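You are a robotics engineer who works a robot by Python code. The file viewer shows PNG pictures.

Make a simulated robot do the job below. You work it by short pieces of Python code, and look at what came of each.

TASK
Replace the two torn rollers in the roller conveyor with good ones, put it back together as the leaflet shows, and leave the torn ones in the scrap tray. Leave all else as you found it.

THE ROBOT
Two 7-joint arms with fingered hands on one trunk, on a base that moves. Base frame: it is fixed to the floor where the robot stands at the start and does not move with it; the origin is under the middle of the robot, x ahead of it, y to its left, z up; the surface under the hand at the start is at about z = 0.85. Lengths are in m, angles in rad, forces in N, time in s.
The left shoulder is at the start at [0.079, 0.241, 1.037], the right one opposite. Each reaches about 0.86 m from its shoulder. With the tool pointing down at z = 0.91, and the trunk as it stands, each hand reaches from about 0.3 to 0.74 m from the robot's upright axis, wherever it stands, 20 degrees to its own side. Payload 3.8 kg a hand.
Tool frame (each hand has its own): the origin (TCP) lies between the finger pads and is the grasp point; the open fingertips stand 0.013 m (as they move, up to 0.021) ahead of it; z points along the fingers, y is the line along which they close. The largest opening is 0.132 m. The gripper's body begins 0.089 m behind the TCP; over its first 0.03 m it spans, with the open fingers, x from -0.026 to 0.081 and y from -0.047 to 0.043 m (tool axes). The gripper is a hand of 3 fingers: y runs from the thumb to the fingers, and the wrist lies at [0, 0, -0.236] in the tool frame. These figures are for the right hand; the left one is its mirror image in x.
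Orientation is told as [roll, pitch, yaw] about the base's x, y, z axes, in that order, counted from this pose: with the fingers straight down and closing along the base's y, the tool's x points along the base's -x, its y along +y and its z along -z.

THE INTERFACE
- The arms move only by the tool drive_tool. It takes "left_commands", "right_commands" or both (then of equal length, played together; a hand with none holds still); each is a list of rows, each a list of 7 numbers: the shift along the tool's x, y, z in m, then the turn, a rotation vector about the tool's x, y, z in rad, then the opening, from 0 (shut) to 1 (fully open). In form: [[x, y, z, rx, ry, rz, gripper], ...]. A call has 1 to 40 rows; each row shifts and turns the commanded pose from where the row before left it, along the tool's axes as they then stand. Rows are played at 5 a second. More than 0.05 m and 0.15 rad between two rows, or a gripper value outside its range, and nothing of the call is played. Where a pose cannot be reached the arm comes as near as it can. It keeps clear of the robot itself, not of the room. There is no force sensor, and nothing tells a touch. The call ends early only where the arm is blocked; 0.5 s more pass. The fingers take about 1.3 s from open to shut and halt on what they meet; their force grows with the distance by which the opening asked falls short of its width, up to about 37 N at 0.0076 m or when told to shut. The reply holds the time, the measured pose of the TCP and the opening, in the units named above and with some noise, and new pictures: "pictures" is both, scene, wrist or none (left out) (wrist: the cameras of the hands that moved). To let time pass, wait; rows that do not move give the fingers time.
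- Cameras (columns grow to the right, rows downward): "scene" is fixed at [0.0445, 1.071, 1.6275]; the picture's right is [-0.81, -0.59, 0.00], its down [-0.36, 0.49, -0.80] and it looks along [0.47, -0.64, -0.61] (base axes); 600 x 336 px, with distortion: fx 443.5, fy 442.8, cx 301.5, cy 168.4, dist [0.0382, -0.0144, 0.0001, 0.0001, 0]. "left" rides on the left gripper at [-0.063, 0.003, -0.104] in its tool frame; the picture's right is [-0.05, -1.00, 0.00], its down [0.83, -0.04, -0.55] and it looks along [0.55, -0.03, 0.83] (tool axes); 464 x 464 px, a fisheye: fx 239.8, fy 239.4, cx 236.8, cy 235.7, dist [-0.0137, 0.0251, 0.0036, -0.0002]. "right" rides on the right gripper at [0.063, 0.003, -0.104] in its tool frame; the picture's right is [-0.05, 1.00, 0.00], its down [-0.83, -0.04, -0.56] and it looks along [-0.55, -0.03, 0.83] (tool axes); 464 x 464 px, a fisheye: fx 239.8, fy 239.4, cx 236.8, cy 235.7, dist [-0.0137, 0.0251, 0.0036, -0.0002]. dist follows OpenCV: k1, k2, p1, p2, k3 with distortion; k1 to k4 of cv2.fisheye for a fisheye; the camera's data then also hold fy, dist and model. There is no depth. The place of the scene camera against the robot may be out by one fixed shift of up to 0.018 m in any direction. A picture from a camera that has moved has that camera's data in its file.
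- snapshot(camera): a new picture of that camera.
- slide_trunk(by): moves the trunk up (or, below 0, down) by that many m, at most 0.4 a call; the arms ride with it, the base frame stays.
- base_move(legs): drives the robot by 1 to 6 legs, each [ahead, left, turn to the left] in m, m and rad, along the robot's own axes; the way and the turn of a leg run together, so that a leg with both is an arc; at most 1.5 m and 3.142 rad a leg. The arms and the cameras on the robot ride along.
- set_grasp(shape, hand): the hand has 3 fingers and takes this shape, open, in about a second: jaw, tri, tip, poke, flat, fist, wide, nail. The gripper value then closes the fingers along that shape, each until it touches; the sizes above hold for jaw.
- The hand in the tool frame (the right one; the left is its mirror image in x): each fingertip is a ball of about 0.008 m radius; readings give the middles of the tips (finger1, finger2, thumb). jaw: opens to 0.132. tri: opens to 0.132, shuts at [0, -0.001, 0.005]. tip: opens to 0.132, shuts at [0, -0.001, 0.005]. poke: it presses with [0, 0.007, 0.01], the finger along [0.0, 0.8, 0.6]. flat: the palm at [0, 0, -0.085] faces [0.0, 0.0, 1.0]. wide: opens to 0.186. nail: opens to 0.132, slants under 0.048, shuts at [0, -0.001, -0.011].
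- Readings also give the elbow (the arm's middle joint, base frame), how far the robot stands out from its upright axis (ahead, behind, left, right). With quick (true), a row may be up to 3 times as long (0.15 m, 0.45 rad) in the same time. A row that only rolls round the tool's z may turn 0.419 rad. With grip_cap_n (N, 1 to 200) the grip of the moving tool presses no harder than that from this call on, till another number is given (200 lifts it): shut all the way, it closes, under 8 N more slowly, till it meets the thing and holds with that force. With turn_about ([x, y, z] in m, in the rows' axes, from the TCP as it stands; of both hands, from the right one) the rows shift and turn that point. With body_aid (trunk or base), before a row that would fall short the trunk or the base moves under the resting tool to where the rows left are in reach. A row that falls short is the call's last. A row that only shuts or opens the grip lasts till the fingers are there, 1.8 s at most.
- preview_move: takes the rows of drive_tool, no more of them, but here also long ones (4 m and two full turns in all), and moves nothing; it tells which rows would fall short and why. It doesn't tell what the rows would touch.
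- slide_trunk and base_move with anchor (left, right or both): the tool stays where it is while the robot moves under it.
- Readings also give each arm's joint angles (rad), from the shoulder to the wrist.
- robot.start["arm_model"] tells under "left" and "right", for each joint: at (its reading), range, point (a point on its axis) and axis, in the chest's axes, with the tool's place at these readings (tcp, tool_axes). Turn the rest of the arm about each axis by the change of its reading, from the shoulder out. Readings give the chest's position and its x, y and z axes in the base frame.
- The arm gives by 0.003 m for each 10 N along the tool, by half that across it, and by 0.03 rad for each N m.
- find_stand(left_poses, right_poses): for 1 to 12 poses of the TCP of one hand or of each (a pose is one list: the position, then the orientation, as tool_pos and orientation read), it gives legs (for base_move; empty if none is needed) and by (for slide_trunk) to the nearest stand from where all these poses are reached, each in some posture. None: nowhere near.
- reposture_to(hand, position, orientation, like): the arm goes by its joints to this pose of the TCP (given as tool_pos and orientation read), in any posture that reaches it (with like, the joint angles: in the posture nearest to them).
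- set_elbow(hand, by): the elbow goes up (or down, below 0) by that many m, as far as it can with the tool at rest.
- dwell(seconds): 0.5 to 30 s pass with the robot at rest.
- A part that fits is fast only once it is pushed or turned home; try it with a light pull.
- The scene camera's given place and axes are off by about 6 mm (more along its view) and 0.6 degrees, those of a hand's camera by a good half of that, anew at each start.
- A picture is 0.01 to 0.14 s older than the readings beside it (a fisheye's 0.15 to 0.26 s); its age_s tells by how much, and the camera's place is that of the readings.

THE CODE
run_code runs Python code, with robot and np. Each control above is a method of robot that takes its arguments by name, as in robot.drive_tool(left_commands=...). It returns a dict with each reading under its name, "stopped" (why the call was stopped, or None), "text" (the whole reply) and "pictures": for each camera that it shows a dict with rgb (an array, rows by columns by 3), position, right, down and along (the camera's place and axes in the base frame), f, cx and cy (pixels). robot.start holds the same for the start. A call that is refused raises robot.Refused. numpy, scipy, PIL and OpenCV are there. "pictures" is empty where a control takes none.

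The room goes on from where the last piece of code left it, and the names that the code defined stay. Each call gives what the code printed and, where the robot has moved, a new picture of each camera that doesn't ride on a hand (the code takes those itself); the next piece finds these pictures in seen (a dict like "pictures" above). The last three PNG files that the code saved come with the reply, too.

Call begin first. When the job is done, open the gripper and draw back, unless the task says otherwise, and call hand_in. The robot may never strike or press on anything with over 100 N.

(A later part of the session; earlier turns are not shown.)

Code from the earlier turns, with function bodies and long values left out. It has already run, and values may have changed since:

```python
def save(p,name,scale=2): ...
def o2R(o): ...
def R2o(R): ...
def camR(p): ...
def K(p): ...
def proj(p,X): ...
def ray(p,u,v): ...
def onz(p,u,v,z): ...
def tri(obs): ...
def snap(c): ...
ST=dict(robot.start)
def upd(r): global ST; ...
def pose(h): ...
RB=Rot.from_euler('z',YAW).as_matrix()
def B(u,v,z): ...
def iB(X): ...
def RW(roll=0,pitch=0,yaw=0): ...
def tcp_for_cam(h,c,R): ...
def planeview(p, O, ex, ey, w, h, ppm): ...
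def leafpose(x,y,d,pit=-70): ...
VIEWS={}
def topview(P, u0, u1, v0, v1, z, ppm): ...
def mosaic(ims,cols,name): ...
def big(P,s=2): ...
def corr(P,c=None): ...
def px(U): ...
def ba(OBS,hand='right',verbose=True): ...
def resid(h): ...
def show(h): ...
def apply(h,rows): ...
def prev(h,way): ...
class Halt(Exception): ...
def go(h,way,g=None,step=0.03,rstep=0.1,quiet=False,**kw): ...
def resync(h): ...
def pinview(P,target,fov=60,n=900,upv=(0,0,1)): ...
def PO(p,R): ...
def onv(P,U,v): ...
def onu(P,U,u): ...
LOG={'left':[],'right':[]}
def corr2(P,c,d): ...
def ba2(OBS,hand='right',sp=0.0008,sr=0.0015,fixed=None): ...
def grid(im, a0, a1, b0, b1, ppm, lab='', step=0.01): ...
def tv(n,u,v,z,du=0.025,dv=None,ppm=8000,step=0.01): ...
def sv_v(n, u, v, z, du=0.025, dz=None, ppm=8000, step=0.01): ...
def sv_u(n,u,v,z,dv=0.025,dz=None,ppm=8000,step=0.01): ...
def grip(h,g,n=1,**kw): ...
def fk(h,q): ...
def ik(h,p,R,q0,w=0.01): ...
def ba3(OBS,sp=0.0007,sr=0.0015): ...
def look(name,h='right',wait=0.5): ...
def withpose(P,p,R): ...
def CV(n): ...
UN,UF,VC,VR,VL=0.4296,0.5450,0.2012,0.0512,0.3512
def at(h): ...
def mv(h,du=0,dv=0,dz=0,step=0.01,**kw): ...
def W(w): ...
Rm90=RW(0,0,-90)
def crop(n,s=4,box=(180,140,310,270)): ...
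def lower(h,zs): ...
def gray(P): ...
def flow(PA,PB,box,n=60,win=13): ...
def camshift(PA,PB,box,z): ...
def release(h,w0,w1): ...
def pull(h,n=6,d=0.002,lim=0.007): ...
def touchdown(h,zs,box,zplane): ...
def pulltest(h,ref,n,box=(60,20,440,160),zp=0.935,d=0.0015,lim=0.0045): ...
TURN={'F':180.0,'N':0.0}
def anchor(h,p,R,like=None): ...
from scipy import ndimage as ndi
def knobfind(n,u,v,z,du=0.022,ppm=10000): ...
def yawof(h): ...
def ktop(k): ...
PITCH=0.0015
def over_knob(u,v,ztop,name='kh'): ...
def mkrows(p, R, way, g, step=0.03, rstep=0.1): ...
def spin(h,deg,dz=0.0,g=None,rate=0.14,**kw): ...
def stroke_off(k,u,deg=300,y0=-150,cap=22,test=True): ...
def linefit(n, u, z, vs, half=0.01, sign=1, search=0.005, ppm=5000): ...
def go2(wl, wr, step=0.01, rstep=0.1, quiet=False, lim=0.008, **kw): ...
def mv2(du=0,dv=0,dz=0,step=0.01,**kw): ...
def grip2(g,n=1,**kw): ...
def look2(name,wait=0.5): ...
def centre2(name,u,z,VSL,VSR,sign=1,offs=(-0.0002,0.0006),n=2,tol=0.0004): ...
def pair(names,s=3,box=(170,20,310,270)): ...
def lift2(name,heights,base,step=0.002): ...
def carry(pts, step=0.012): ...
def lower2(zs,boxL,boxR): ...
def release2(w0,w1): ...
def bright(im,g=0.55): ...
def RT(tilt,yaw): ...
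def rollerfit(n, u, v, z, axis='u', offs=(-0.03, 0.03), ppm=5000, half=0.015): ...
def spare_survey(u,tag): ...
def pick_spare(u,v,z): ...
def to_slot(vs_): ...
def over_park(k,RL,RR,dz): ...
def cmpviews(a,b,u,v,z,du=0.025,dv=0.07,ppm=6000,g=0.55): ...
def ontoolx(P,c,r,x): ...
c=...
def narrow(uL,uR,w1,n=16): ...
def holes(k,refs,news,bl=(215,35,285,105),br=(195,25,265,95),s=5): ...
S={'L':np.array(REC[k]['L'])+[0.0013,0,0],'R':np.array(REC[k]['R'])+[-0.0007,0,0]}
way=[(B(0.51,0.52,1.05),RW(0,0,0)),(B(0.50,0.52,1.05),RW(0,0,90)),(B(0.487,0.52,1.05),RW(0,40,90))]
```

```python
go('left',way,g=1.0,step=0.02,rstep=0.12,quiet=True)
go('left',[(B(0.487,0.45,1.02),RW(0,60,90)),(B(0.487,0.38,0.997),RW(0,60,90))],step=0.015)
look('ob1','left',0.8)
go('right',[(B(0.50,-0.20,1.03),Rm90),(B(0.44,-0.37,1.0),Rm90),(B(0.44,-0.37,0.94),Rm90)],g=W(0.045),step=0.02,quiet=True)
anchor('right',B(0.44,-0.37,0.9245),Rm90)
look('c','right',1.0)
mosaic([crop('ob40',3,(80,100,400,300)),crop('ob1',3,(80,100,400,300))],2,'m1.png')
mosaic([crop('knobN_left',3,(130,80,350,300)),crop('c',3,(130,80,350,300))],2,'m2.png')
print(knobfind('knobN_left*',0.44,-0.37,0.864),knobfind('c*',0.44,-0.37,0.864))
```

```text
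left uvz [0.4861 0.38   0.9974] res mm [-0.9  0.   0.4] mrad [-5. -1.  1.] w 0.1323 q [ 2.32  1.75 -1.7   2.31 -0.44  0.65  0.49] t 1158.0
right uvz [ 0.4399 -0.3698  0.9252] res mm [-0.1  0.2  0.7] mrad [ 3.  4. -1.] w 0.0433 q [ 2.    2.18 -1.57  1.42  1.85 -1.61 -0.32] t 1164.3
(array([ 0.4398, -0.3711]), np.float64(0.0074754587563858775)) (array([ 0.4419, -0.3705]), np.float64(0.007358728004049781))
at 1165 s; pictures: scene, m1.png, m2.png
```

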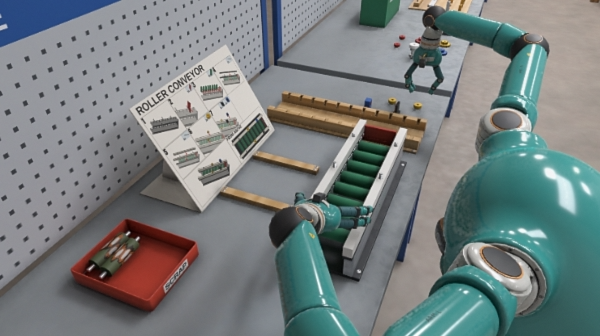

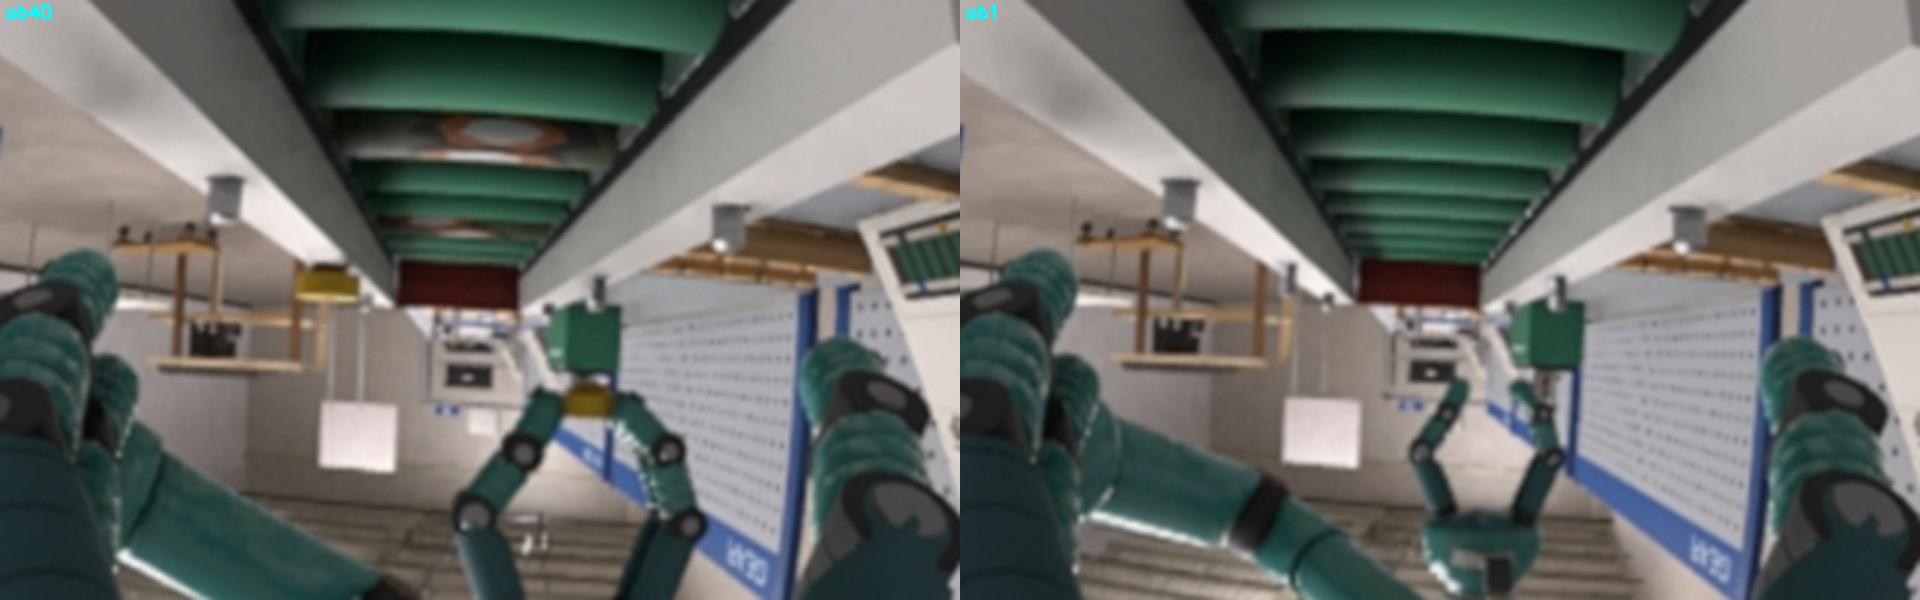

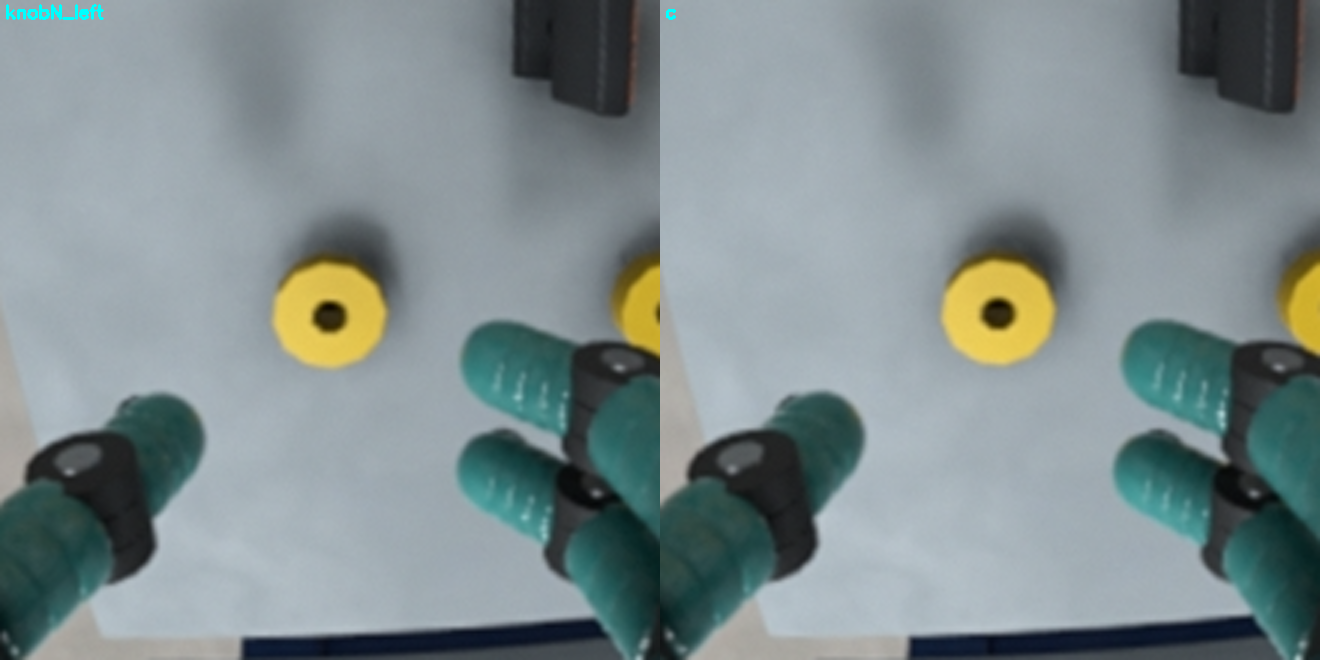

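```python
go('right',[(B(0.4415,-0.370,0.88),None)],step=0.01,quiet=True)
c=over_knob(0.44,-0.37,0.8645); print(c)
go('right',[(B(*c,0.872),None),(B(*c,0.8647),None)],step=0.004,quiet=True)
look('c',wait=0.8)
print(knobfind('knobN_rel*',0.44,-0.37,0.8645),knobfind('c*',0.44,-0.37,0.8645))
mosaic([crop(n,4,(170,130,320,280)) for n in ('knobN_rel','c')],2,'m2.png')
```

```text
Traceback (most recent call last):
  File "code136", line 2, in <module>
    c=over_knob(0.44,-0.37,0.8645); print(c)
  File "code49", line 4, in over_knob
    look(name,wait=1.2); c,d=knobfind(name+'*',u,v,ztop)
                             ~~~~~~~~^^^^^^^^^^^^^^^^^^^
  File "code45", line 6, in knobfind
    thr=0.55*np.percentile(y[y>30],60)
             ~~~~~~~~~~~~~^^^^^^^^^^^^
IndexError: index -1 is out of bounds for axis 0 with size 0
at 1168 s; pictures: scene
```

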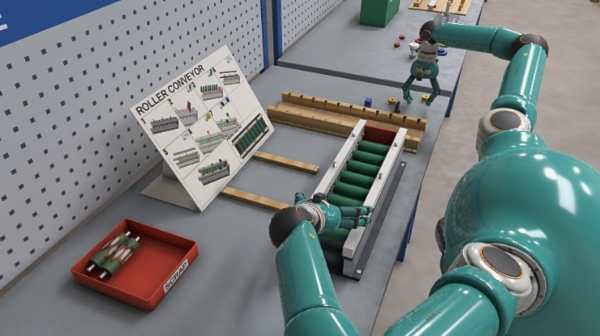

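```python
show('right'); print(at('right'))
look('c',wait=0.5)
mosaic([big(VIEWS['kh']),big(VIEWS['c'])],2,'m2.png')
```

```text
right uvz [ 0.4416 -0.3702  0.8808] res mm [ 0.1 -0.2  0.8] mrad [ 3.  2. -1.] w 0.0433 q [ 1.96  2.18 -1.67  1.45  1.88 -1.46 -0.32] t 1168.0
[ 0.4415 -0.37    0.88  ]
at 1168 s; pictures: scene, m2.png
```

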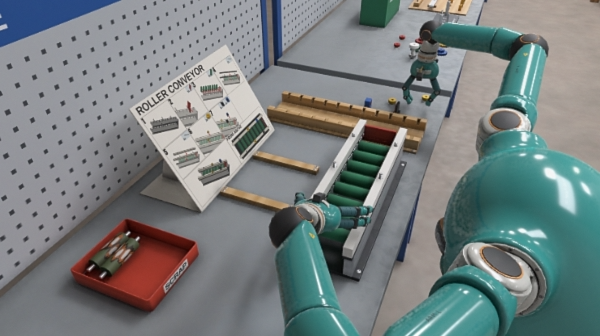

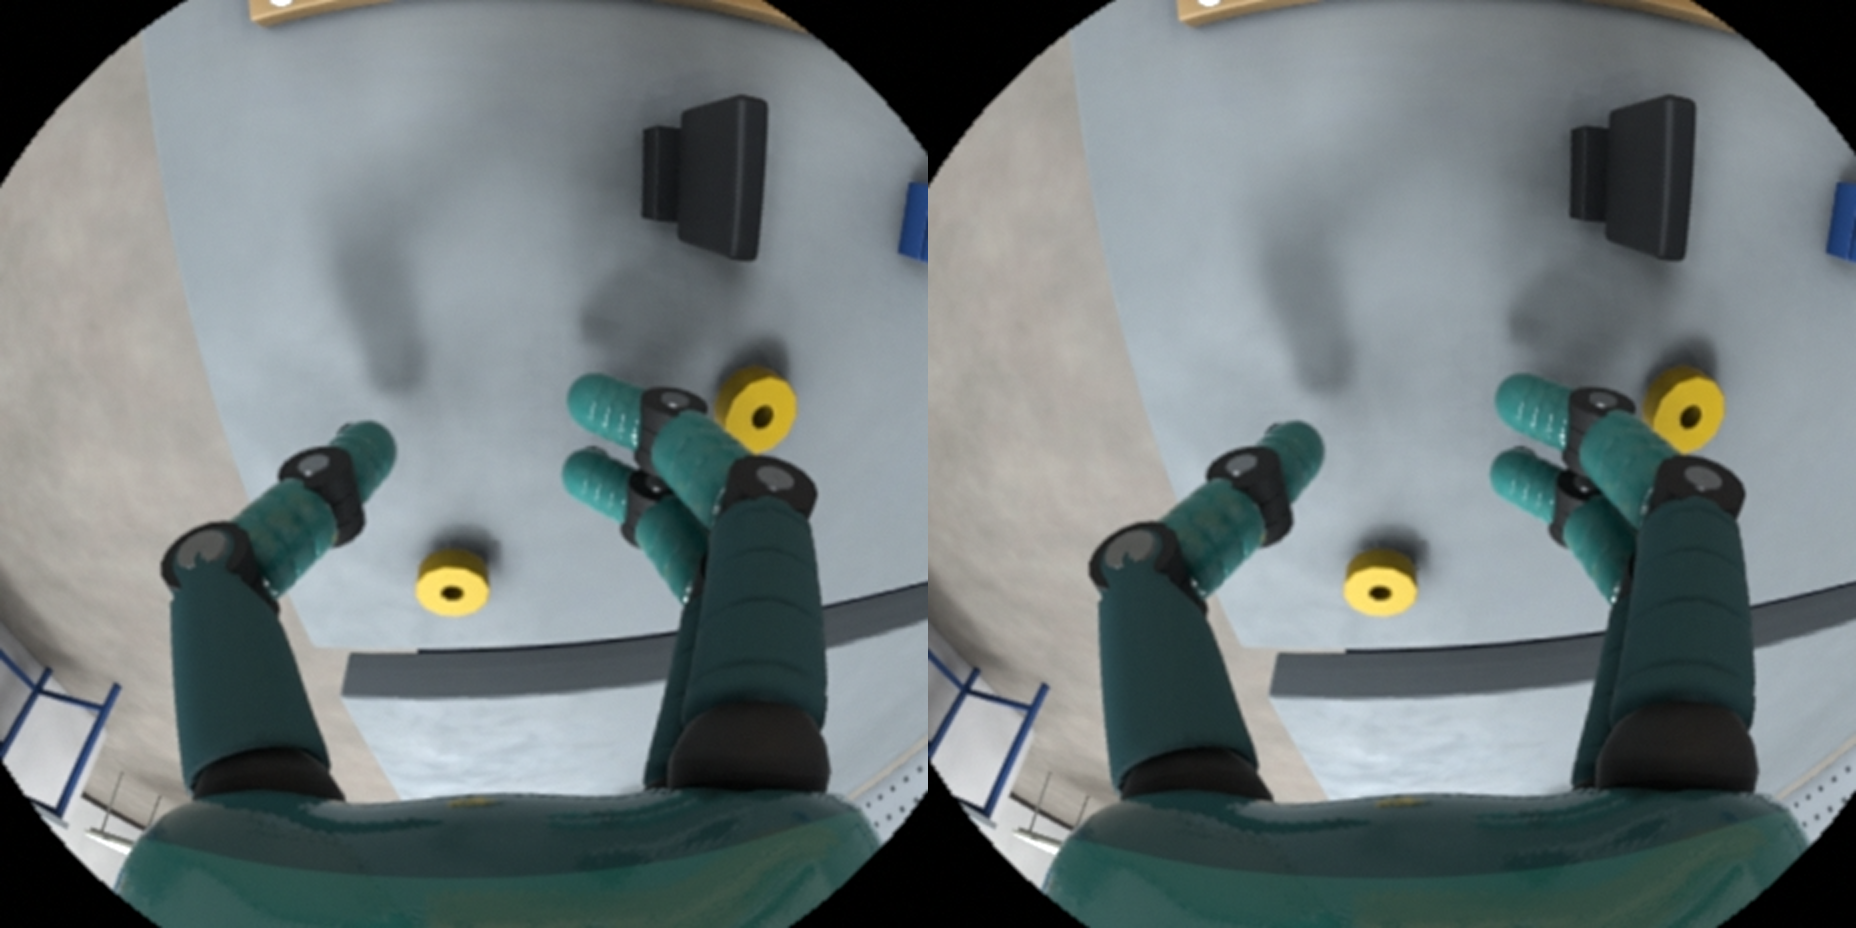

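```python
P=CV('c*')
print('knob',iB(onz(P,226,296.5,0.8645)),'edge',iB(onz(P,230,325,0.851)),iB(onz(P,157,322,0.851)),iB(onz(P,100,220,0.851)))
print(knobfind('c*',0.433,-0.44,0.8645), knobfind('c*',0.53,-0.37,0.8645))
print(np.round(np.array(LOG['right'][-3:]),4))
mv('right',dz=0.045,step=0.01)
look('c2',wait=1.0)
print(knobfind('c2*',0.433,-0.44,0.8645), knobfind('c2*',0.53,-0.37,0.8645))
mosaic([big(VIEWS['knobN_left']),big(VIEWS['c2'])],2,'m2.png')
```

```text
knob [ 0.427  -0.4404  0.8645] edge [ 0.4253 -0.4981  0.851 ] [ 0.3523 -0.4939  0.851 ] [ 0.3401 -0.3752  0.851 ]
(array([ 0.4266, -0.44  ]), np.float64(0.006407961869245868)) (array([ 0.5314, -0.3703]), np.float64(0.007300534729909441))
[[ 0.5402 -0.029   1.0235 -0.0009 -0.0002 -0.0002 -0.003   0.002  -0.0028]
 [ 0.44   -0.37    0.94    0.0006 -0.0005 -0.0001  0.003   0.002  -0.0012]
 [ 0.4415 -0.37    0.88   -0.     -0.0002  0.0008  0.003   0.002  -0.0012]]
right uvz [ 0.4423 -0.37    0.9244] res mm [ 0.8  0.  -0.6] mrad [ 3.  2. -1.] w 0.0433 q [ 1.96  2.18 -1.54  1.42  1.86 -1.6  -0.32] t 1169.9
(array([ 0.426 , -0.4415]), np.float64(0.006213261864461383)) (array([ 0.5315, -0.3714]), np.float64(0.007129356396325527))
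at 1171 s; pictures: scene, m2.png
```

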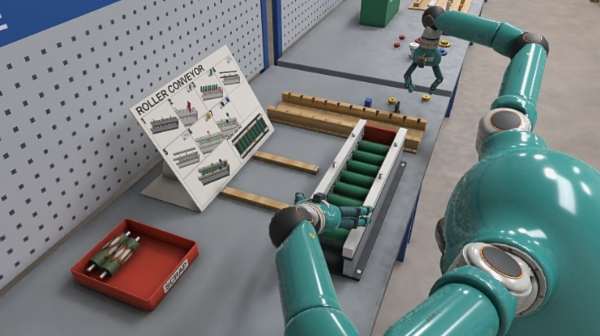

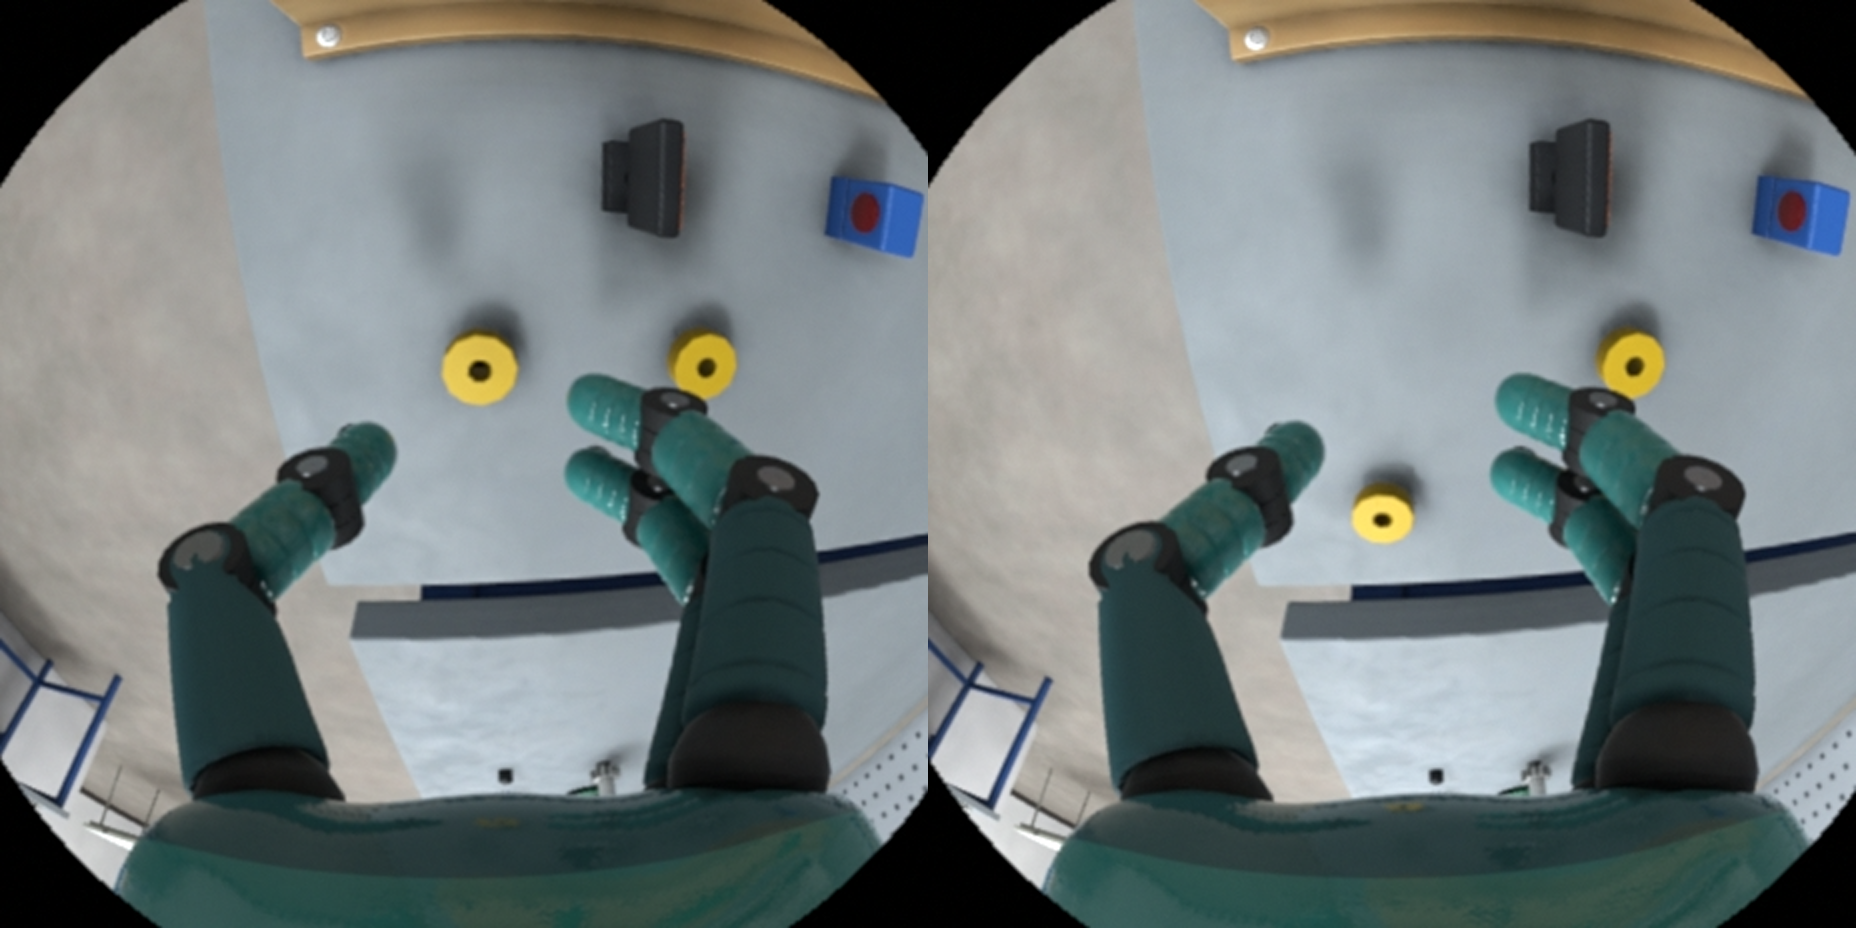

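```python
print(robot.start['arm_model']['right']['range'])
r=prev('right',[(B(0.426,-0.4405,0.925),None),(B(0.426,-0.4405,0.8647),None)])
if 'every row' in r['text']:
    go('right',[(B(0.426,-0.4405,0.925),None)],step=0.01)
    c=over_knob(0.426,-0.4405,0.8645); print(c)
    go('right',[(B(*c,0.895),None)],step=0.005)
    c=over_knob(0.426,-0.4405,0.8645); print(c)
    mosaic([big(VIEWS['kh'])],1,'m2.png')
```

```text
[[-1.15192, 2.96706], [-0.40143, 2.56563], [-2.56563, 2.56563], [0.03491, 2.51327], [-2.86234, 2.86234], [-2.00713, 2.00713], [-3.00197, 3.00197]]
every row is in reach
right uvz [ 0.427  -0.4412  0.9269] res mm [ 1.  -0.7  1.9] mrad [ 4.  2. -1.] w 0.0433 q [ 1.92  2.09 -1.58  1.06  1.89 -1.61 -0.6 ] t 1172.9
[ 0.4259 -0.4393]
right uvz [ 0.4261 -0.4413  0.8943] res mm [ 0.2 -2.  -0.7] mrad [ 3.  2. -1.] w 0.0433 q [ 1.89  2.09 -1.66  1.1   1.95 -1.5  -0.6 ] t 1175.6
[ 0.4261 -0.4391]
at 1177 s; pictures: scene, m2.png
```

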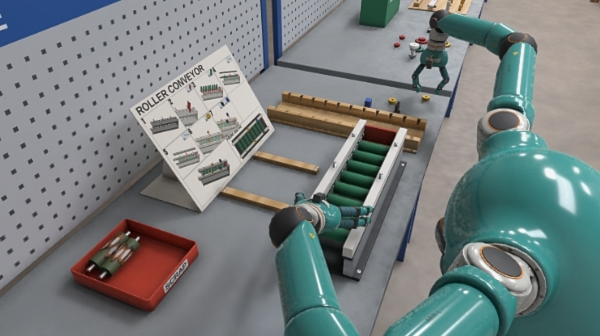

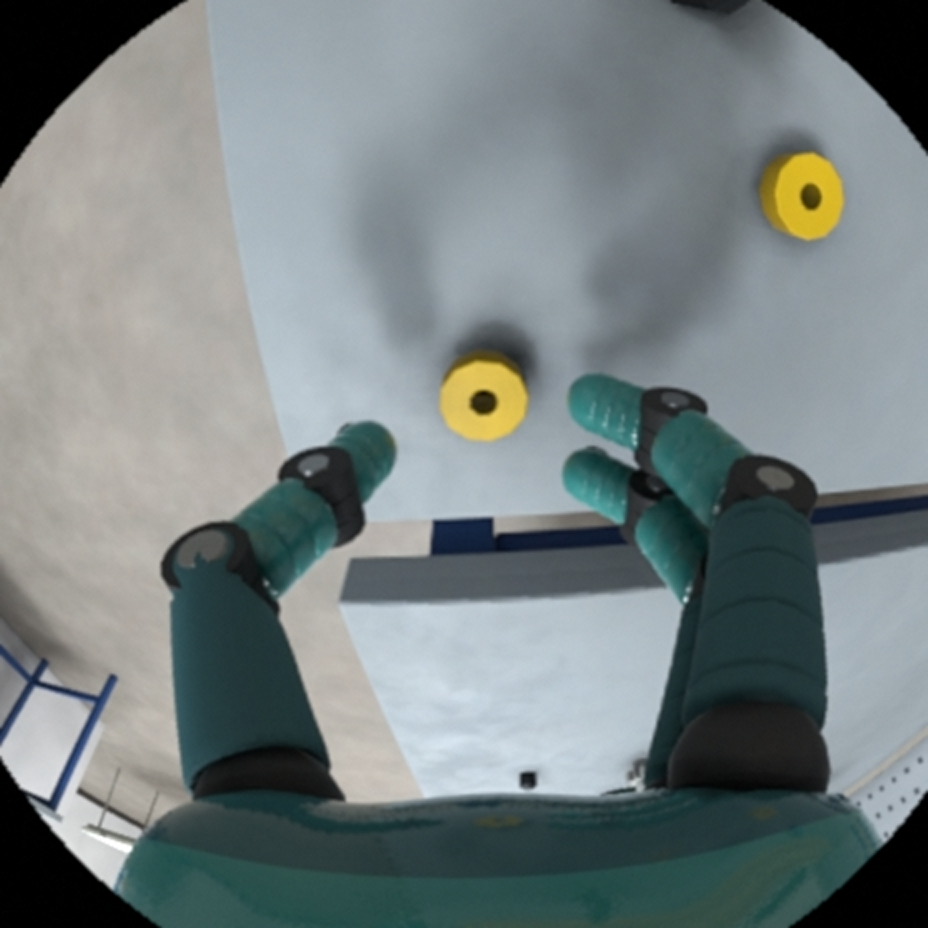

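```python
go('right',[(B(*c,0.878),None)],step=0.004,quiet=True)
c=over_knob(0.426,-0.4405,0.8645); print(c)
go('right',[(B(*c,0.872),None),(B(*c,0.8647),None)],step=0.004)
look('c',wait=0.8)
f=knobfind('c*',0.426,-0.44,0.8645); print(f,f[0]-c, knobfind('knobN_rel*',0.44,-0.37,0.8645))
mosaic([crop(n,4,(170,130,320,280)) for n in ('knobN_rel','c')],2,'m2.png')
```

```text
[ 0.4259 -0.4405]
right uvz [ 0.4268 -0.4404  0.8647] res mm [0.9 0.1 0. ] mrad [ 3.  2. -1.] w 0.0433 q [ 1.86  2.08 -1.74  1.13  2.   -1.4  -0.6 ] t 1180.5
(array([ 0.4263, -0.4401]), np.float64(0.007717651579509851)) [0.0003 0.0004] (array([ 0.4404, -0.371 ]), np.float64(0.007673807981960539))
at 1181 s; pictures: scene, m2.png
```

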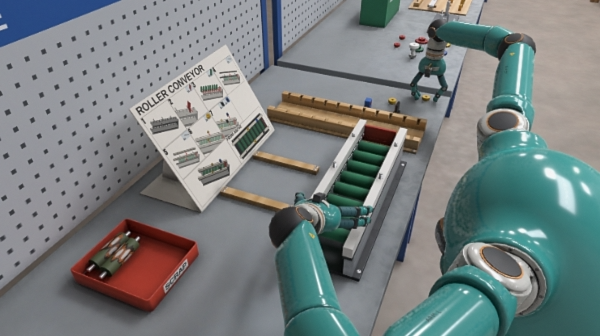

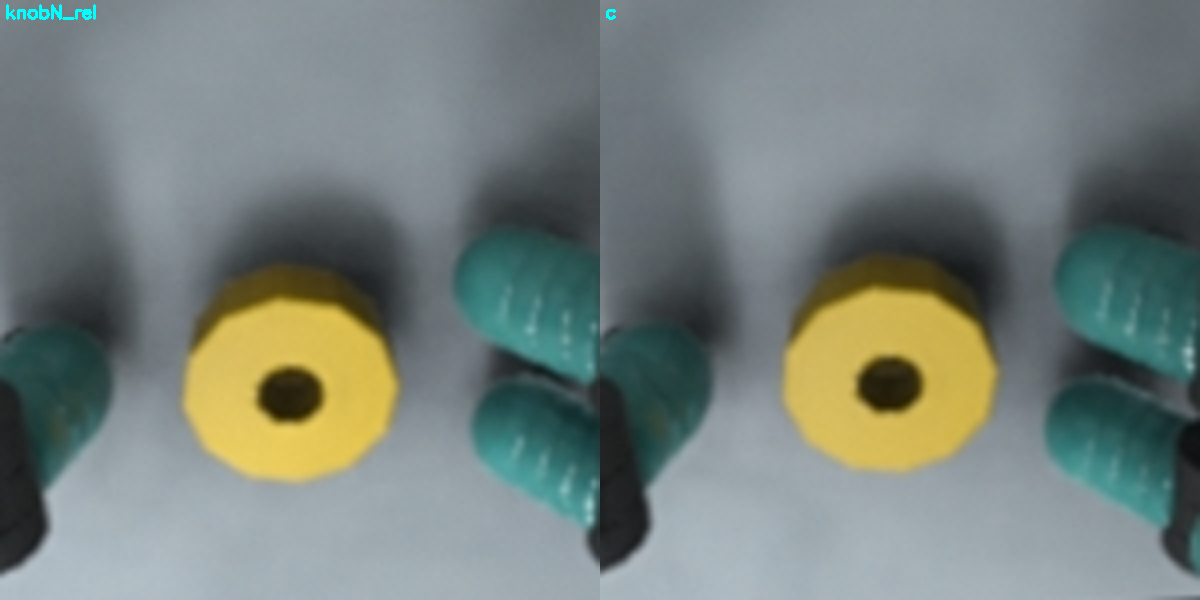

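```python
grip('right',0,grip_cap_n=18)
look('g',wait=0.5)
mv('right',dz=0.06,step=0.006)
look('g2',wait=0.8)
z=at('right')[2]; print(knobfind('g2*',*at('right')[:2],z-0.0002)[0]-at('right')[:2])
mosaic([crop(n,4,(170,130,320,280)) for n in ('knobN_up2','g','g2')],3,'m2.png')
```

```text
right g 0 w 0.0188 tips [[11.2, 19.5, 5.6], [-12.3, 17.8, 4.4], [0.3, -15.0, 3.8]]
right uvz [ 0.4252 -0.439   0.9245] res mm [-0.7  1.5 -0.2] mrad [ 3.  2. -1.] w 0.0188 q [ 2.03  2.1  -1.67  1.08  1.86 -1.61 -0.59] t 1185.9
[ 0.0035 -0.0003]
at 1187 s; pictures: scene, m2.png
```

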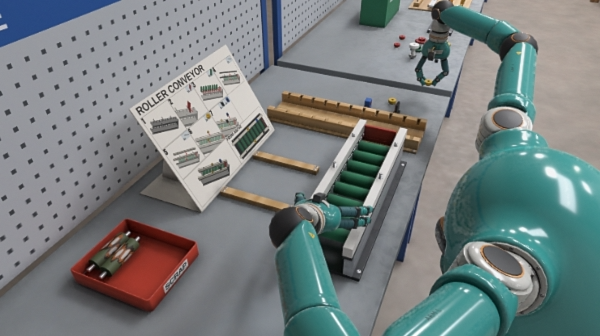

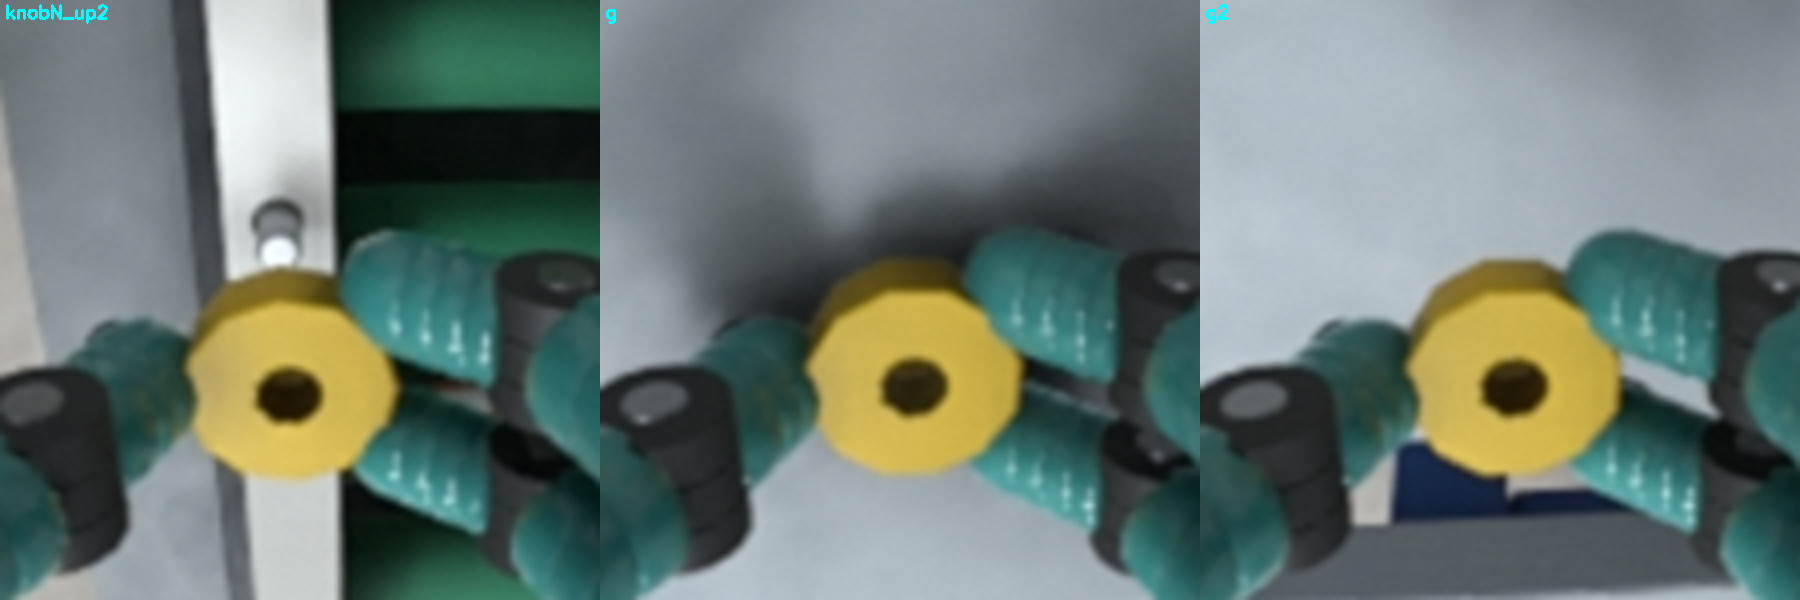

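```python
go('right',[(B(0.43,-0.38,0.99),None),(B(0.43,-0.2,1.03),None),(B(0.43,0.10,1.03),None),(B(0.4262,0.2015,1.025),None)],step=0.015,quiet=True)
anchor('right',B(0.4262,0.2015,1.02),Rm90)
look('h',wait=1.0); look('ob','left',0.5)
z=at('right')[2]; off=knobfind('h*',*at('right')[:2],z-0.0002)[0]-at('right')[:2]; print('knob offset',off)
mosaic([tv('knobN_up2*',UN,VC,0.974,0.015,ppm=16000,step=0.005),tv('h*',UN,VC,0.974,0.015,ppm=16000,step=0.005),sv_v('ob',UN,VC,0.995,0.03,ppm=8000),sv_v('ob40',UF,VC,0.995,0.03,ppm=8000)],4,'m1.png')
```

```text
right uvz [0.4271 0.2012 1.0201] res mm [ 0.9 -0.3  0.1] mrad [ 4.  2. -1.] w 0.0178 q [ 2.32  1.1  -1.01  2.2   2.17 -1.76  1.74] t 1197.3
knob offset [ 0.0021 -0.0005]
at 1199 s; pictures: scene, m1.png
```

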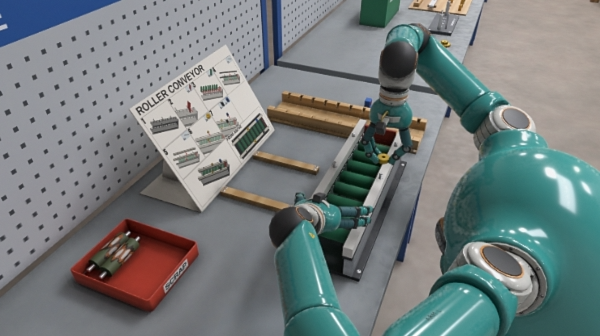

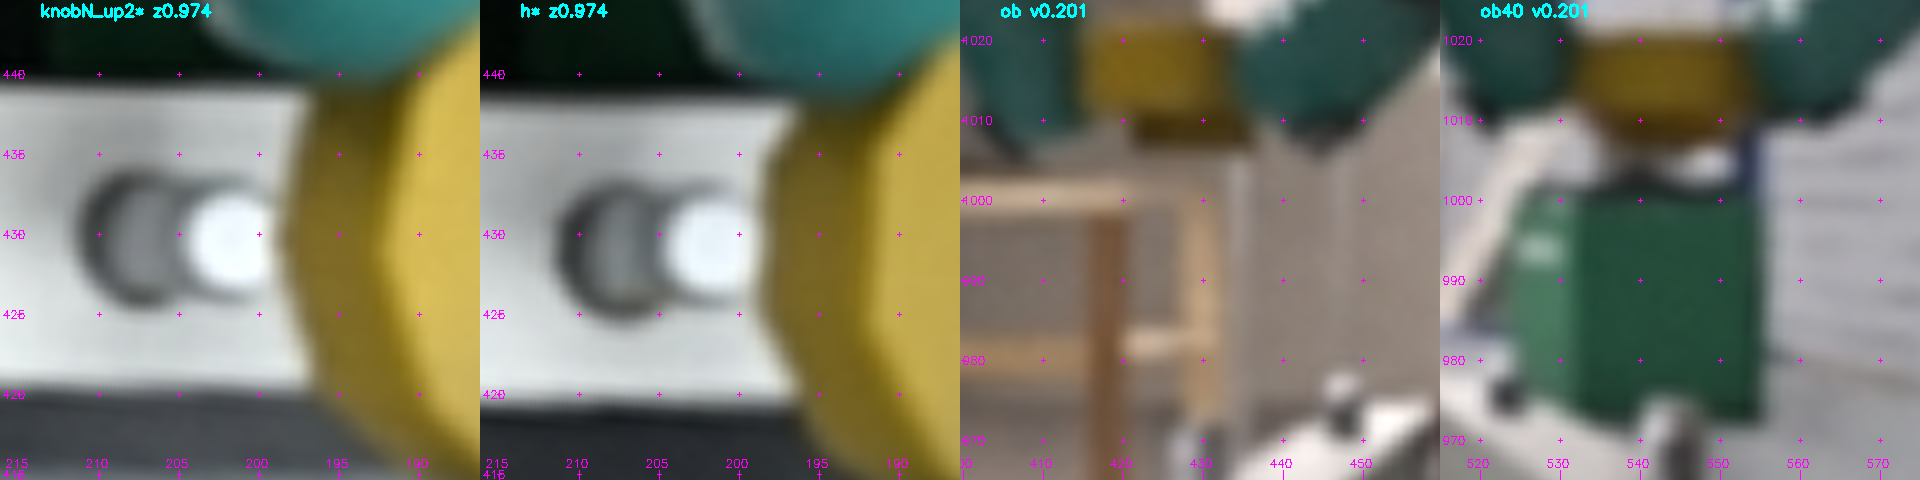

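```python
def studfind(n,u,v,z=0.974,du=0.008,ppm=16000):
    im=topview(CV(n),u-du,u+du,v-du,v+du,z,ppm).astype(float)
    return im
def railshift(ref,n):
    # true shift of the camera between two pictures, from the rail edges and rollers (plane fit)
    return camshift(VIEWS[ref],VIEWS[n],(60,20,440,150),0.935)
STUD=np.array([0.4292,0.2013])
go('right',[(B(0.4269,0.2017,0.992),None)],step=0.004,quiet=True)
look('h2',wait=1.0); look('ob','left',0.5)
z=at('right')[2]; off=knobfind('h2*',*at('right')[:2],z-0.0002)[0]-at('right')[:2]; print('knob offset',off)
print('cmd shift',np.round((iB(VIEWS['h2']['cmd'][0])-iB(VIEWS['h']['cmd'][0]))*1000,2),'seen',np.round(railshift('h','h2')*1000,2))
print(linefit('h*',UN,0.9587,[0.23,0.25,0.27,0.29,0.31]),linefit('h2*',UN,0.9587,[0.23,0.25,0.27,0.29,0.31]))
mosaic([tv('h*',UN,0.26,0.935,0.04,0.08,ppm=5000),tv('h2*',UN,0.26,0.935,0.04,0.08,ppm=5000)],2,'m2.png')
mosaic([bright(sv_v('ob',UN,VC,0.978,0.025,ppm=12000,step=0.005)),crop('h2',4,(170,130,320,280))],2,'m1.png')
```

```text
knob offset [ 0.0021 -0.0006]
cmd shift [  0.7   0.2 -28. ] seen [ -4.35   0.66 -21.02]
h* u 0.4290 slope 2.4 mrad width [20.4 20.5 20.4 20.3 20.4] res [ 0. -0. -0.  0.  0.]
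h2* u 0.4297 slope 1.1 mrad width [20.3 20.4 20.4 20.3 20.3] res [ 0. -0. -0.  0.  0.]
[0.429  0.0024] [0.4297 0.0011]
at 1202 s; pictures: scene, m2.png, m1.png
```

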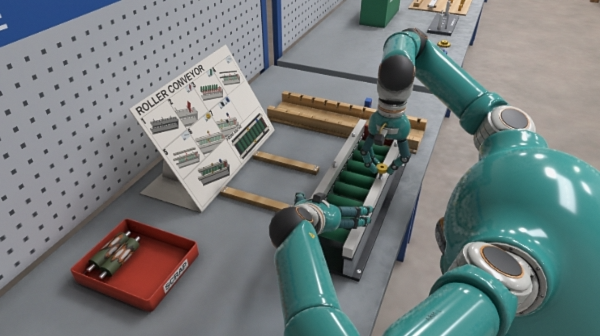

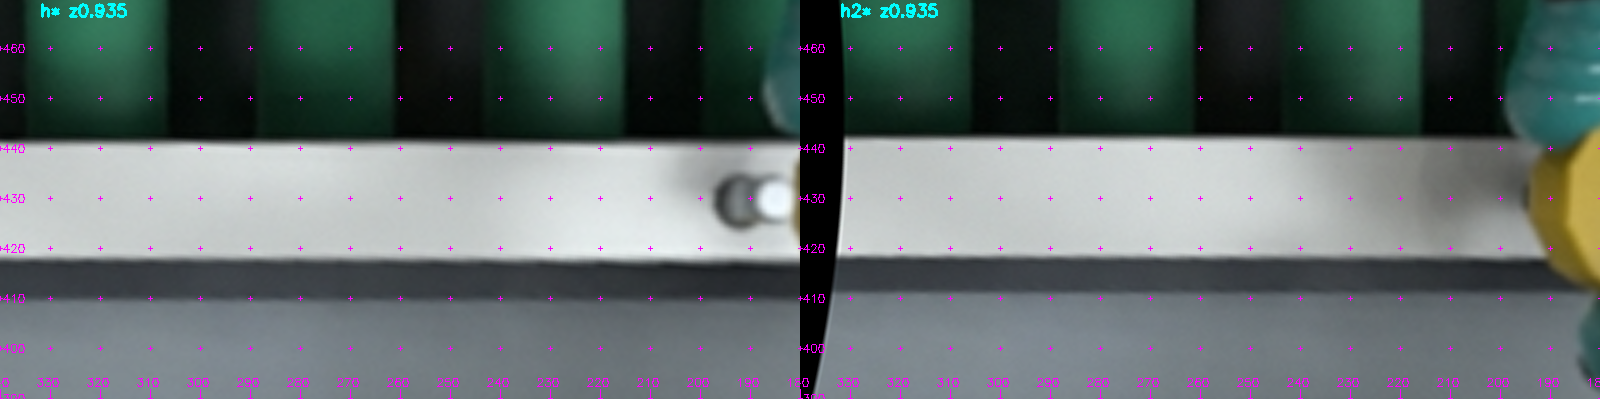

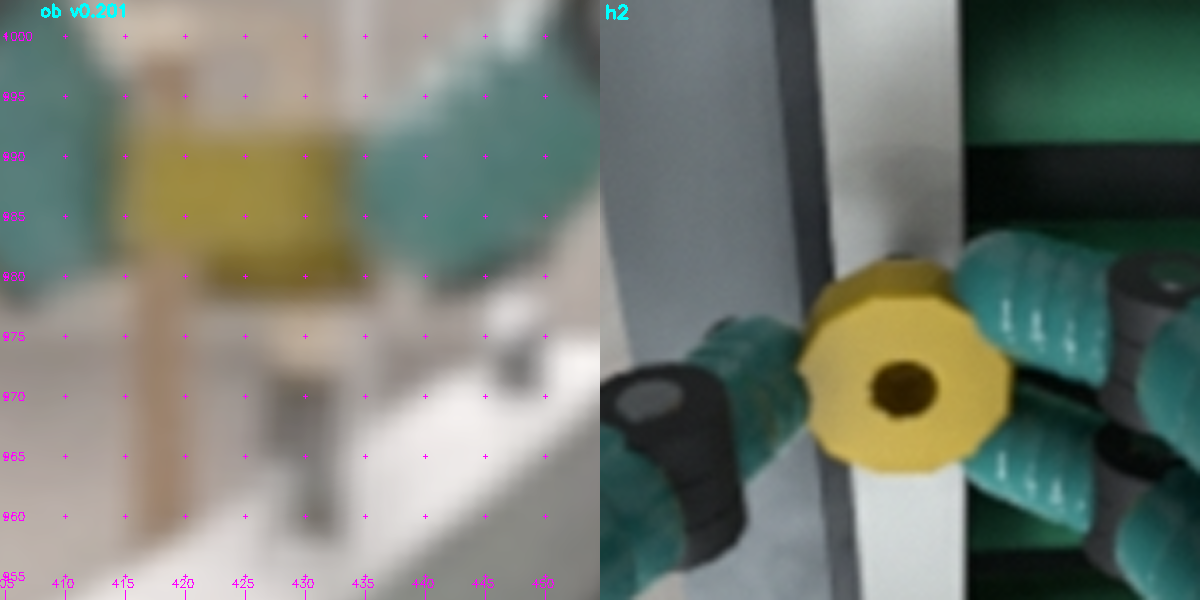

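```python
def kerr(u,du_stud=0.0002):
    look('h2',wait=0.8); z=at('right')[2]
    kc=knobfind('h2*',*at('right')[:2],z-0.0002)[0]
    ur=linefit('h2*',u,0.9587,[0.23,0.25,0.27,0.29,0.31])[0]
    e=ur+du_stud-kc[0]; print('knob',kc,'u error mm %.2f'%(e*1000)); return e
mv('right',du=0.001,dv=0.0002,dz=-0.001,quiet=True)
e=kerr(UN)
if abs(e)>0.0003: mv('right',du=e,dz=-0.001,quiet=True); e=kerr(UN)
look('ob','left',0.5)
mosaic([bright(sv_v('ob',UN,VC,0.978,0.025,ppm=12000,step=0.005)),crop('h2',4,(170,130,320,280))],2,'m1.png')
print(at('right'))
```

```text
h2* u 0.4298 slope 1.9 mrad width [20.4 20.4 20.2 20.3 20.3] res [-0. -0.  0.  0. -0.]
knob [0.43   0.2014] u error mm -0.04
[0.4279 0.2019 0.991 ]
at 1204 s; pictures: scene, m1.png
```

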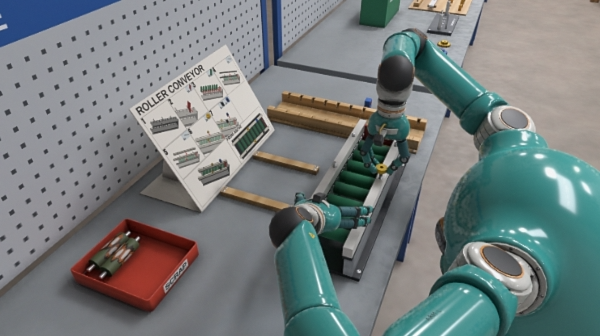

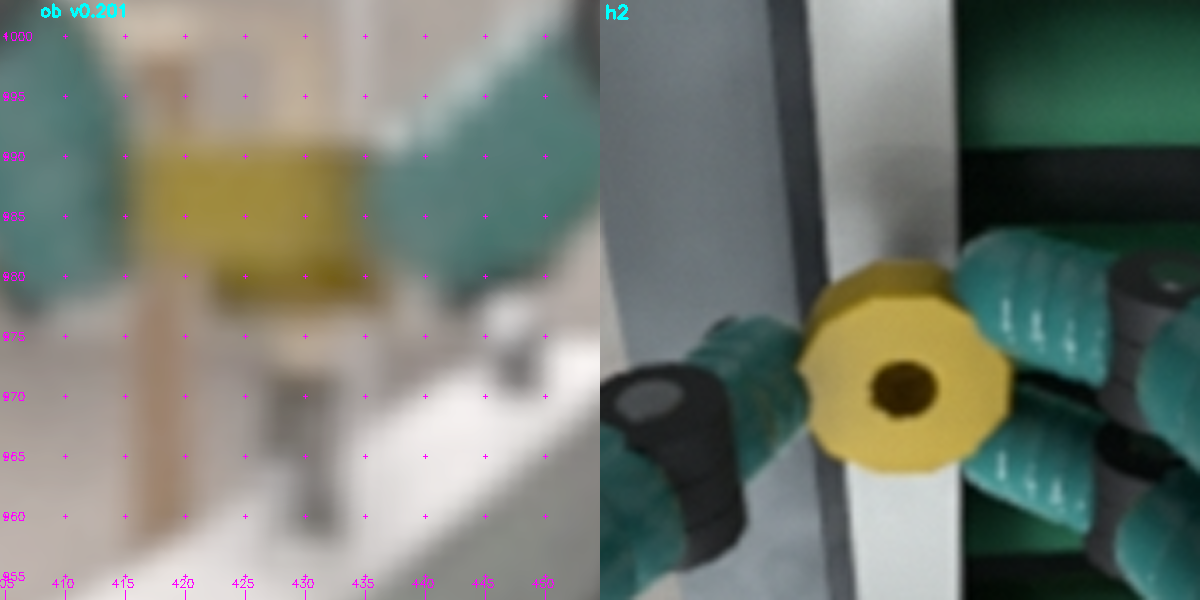

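```python
def knobtop(n,u):
    # height of the knob's top edge in the observer picture
    P=CV(n); ppm=10000; du=0.007; z1,z0=1.0,0.955
    im=planeview(P,B(u-du-0.002,VC,z1),RB[:,0],-RB[:,2],2*du,z1-z0,ppm).astype(float)
    y=((im[...,0]+im[...,1])/2-im[...,2])/(im.mean(2)+20); y=ndi.gaussian_filter1d(y.mean(1),3)
    thr=(y.max()+np.percentile(y,20))/2; i=np.argmax(y); a=i
    while a>0 and y[a]>thr: a-=1
    b=i
    while b<len(y)-1 and y[b]>thr: b+=1
    return z1-a/ppm,z1-b/ppm
def descend(zs,u,lim=0.0016,box=(60,20,440,150),zp=0.935,obs=True):
    h='right'; A=look('tmp',h); z0=at(h)[2]; tot=np.zeros(3); out=[]
    for z in zs:
        p=at(h); go(h,[(B(p[0],p[1],z),None)],step=0.0015,quiet=True); P=look('tmp',h)
        tot+=camshift(A,P,box,zp); A=P; lag=tot[2]-(z-z0)
        s=''
        if obs:
            look('ob','left',0.5); s=np.round(knobtop('ob',u),4); out.append(bright(sv_v('ob',u,VC,0.978,0.02,ppm=8000,step=0.005)))
        print('cmd %.4f moved'%z,np.round(tot*1000,2),'lag %.2f'%(lag*1000),'res',np.round(resid(h)[0]*1000,1),s)
        if lag>lim: break
    return out
print(knobtop('ob',UN),knobtop('ob0',UN),knobtop('ob0',UF),knobtop('ob12',UF))
ims=descend([0.989,0.9875,0.986,0.9845,0.983,0.9815,0.980,0.9785],UN)
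mosaic(ims,4,'m1.png'); mosaic([crop('tmp',4,(170,130,320,280))],1,'m2.png')
```

```text
(np.float64(0.9912), np.float64(0.9773)) (np.float64(0.9719), np.float64(0.9604)) (np.float64(0.9759), np.float64(0.9616)) (np.float64(0.9925), np.float64(0.9783))
cmd 0.9890 moved [ 0.38 -0.01 -0.66] lag 1.34 res [ 0.6  1.  -0.6] [0.9892 0.9762]
cmd 0.9875 moved [ 0.17  0.01 -1.89] lag 1.61 res [-0.5  0.1 -1.1] [0.9869 0.9738]
at 1207 s; pictures: scene, m1.png, m2.png
```

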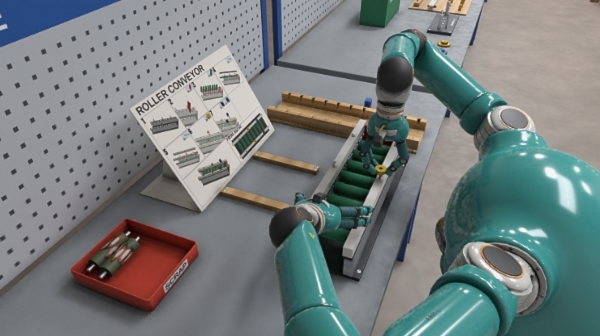

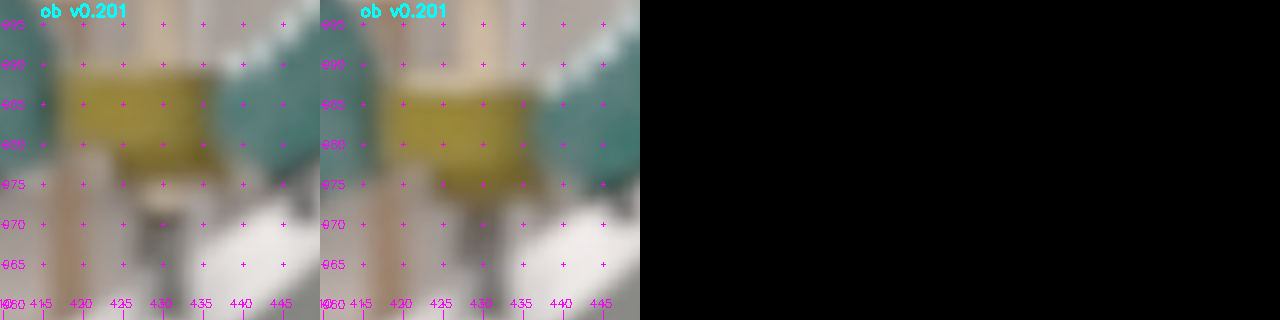

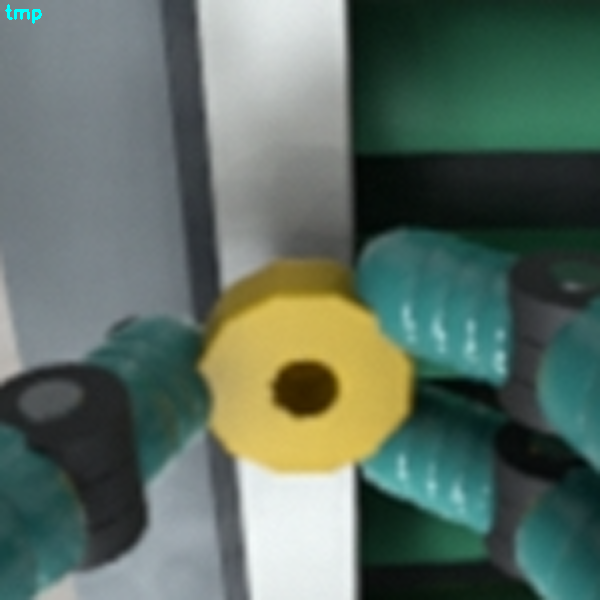

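```python
e=kerr(UN)
def descend(zs,u,lim=0.0018):
    h='right'; look('ob','left',0.5); t0=knobtop('ob*',u)[0]; z0=at(h)[2]; out=[]; print('start top',round(t0,4),'z',round(z0,4))
    for z in zs:
        p=at(h); go(h,[(B(p[0],p[1],z),None)],step=0.0015,quiet=True); look('ob','left',0.6)
        t=knobtop('ob*',u); lag=(t[0]-t0)-(z-z0); out.append(bright(sv_v('ob*',u,VC,0.978,0.02,ppm=8000,step=0.005)))
        print('cmd %.4f'%z,'lag %.2f'%(lag*1000),'res',np.round(resid(h)[0]*1000,1),np.round(t,4))
        if lag>lim: break
    return out
if abs(e)>0.0004: mv('right',du=e,quiet=True); e=kerr(UN)
ims=descend([0.986,0.9845,0.983,0.9815,0.980,0.9785],UN)
look('tmp')
mosaic(ims,6,'m1.png'); mosaic([crop('tmp',4,(170,130,320,280))],1,'m2.png')
```

```text
h2* u 0.4285 slope 2.4 mrad width [20.2 20.3 20.3 20.3 20.3] res [ 0.  0. -0.  0.  0.]
knob [0.4302 0.2014] u error mm -1.45
h2* u 0.4294 slope 1.8 mrad width [20.3 20.4 20.3 20.3 20.3] res [ 0. -0.  0. -0.  0.]
knob [0.4288 0.2014] u error mm 0.80
start top 0.987 z 0.9875
cmd 0.9860 lag 0.80 res [ 0.3  0.9 -0.2] [0.9863 0.9726]
cmd 0.9845 lag 1.80 res [0.3 1.  0.9] [0.9858 0.9724]
at 1213 s; pictures: scene, m1.png, m2.png
```

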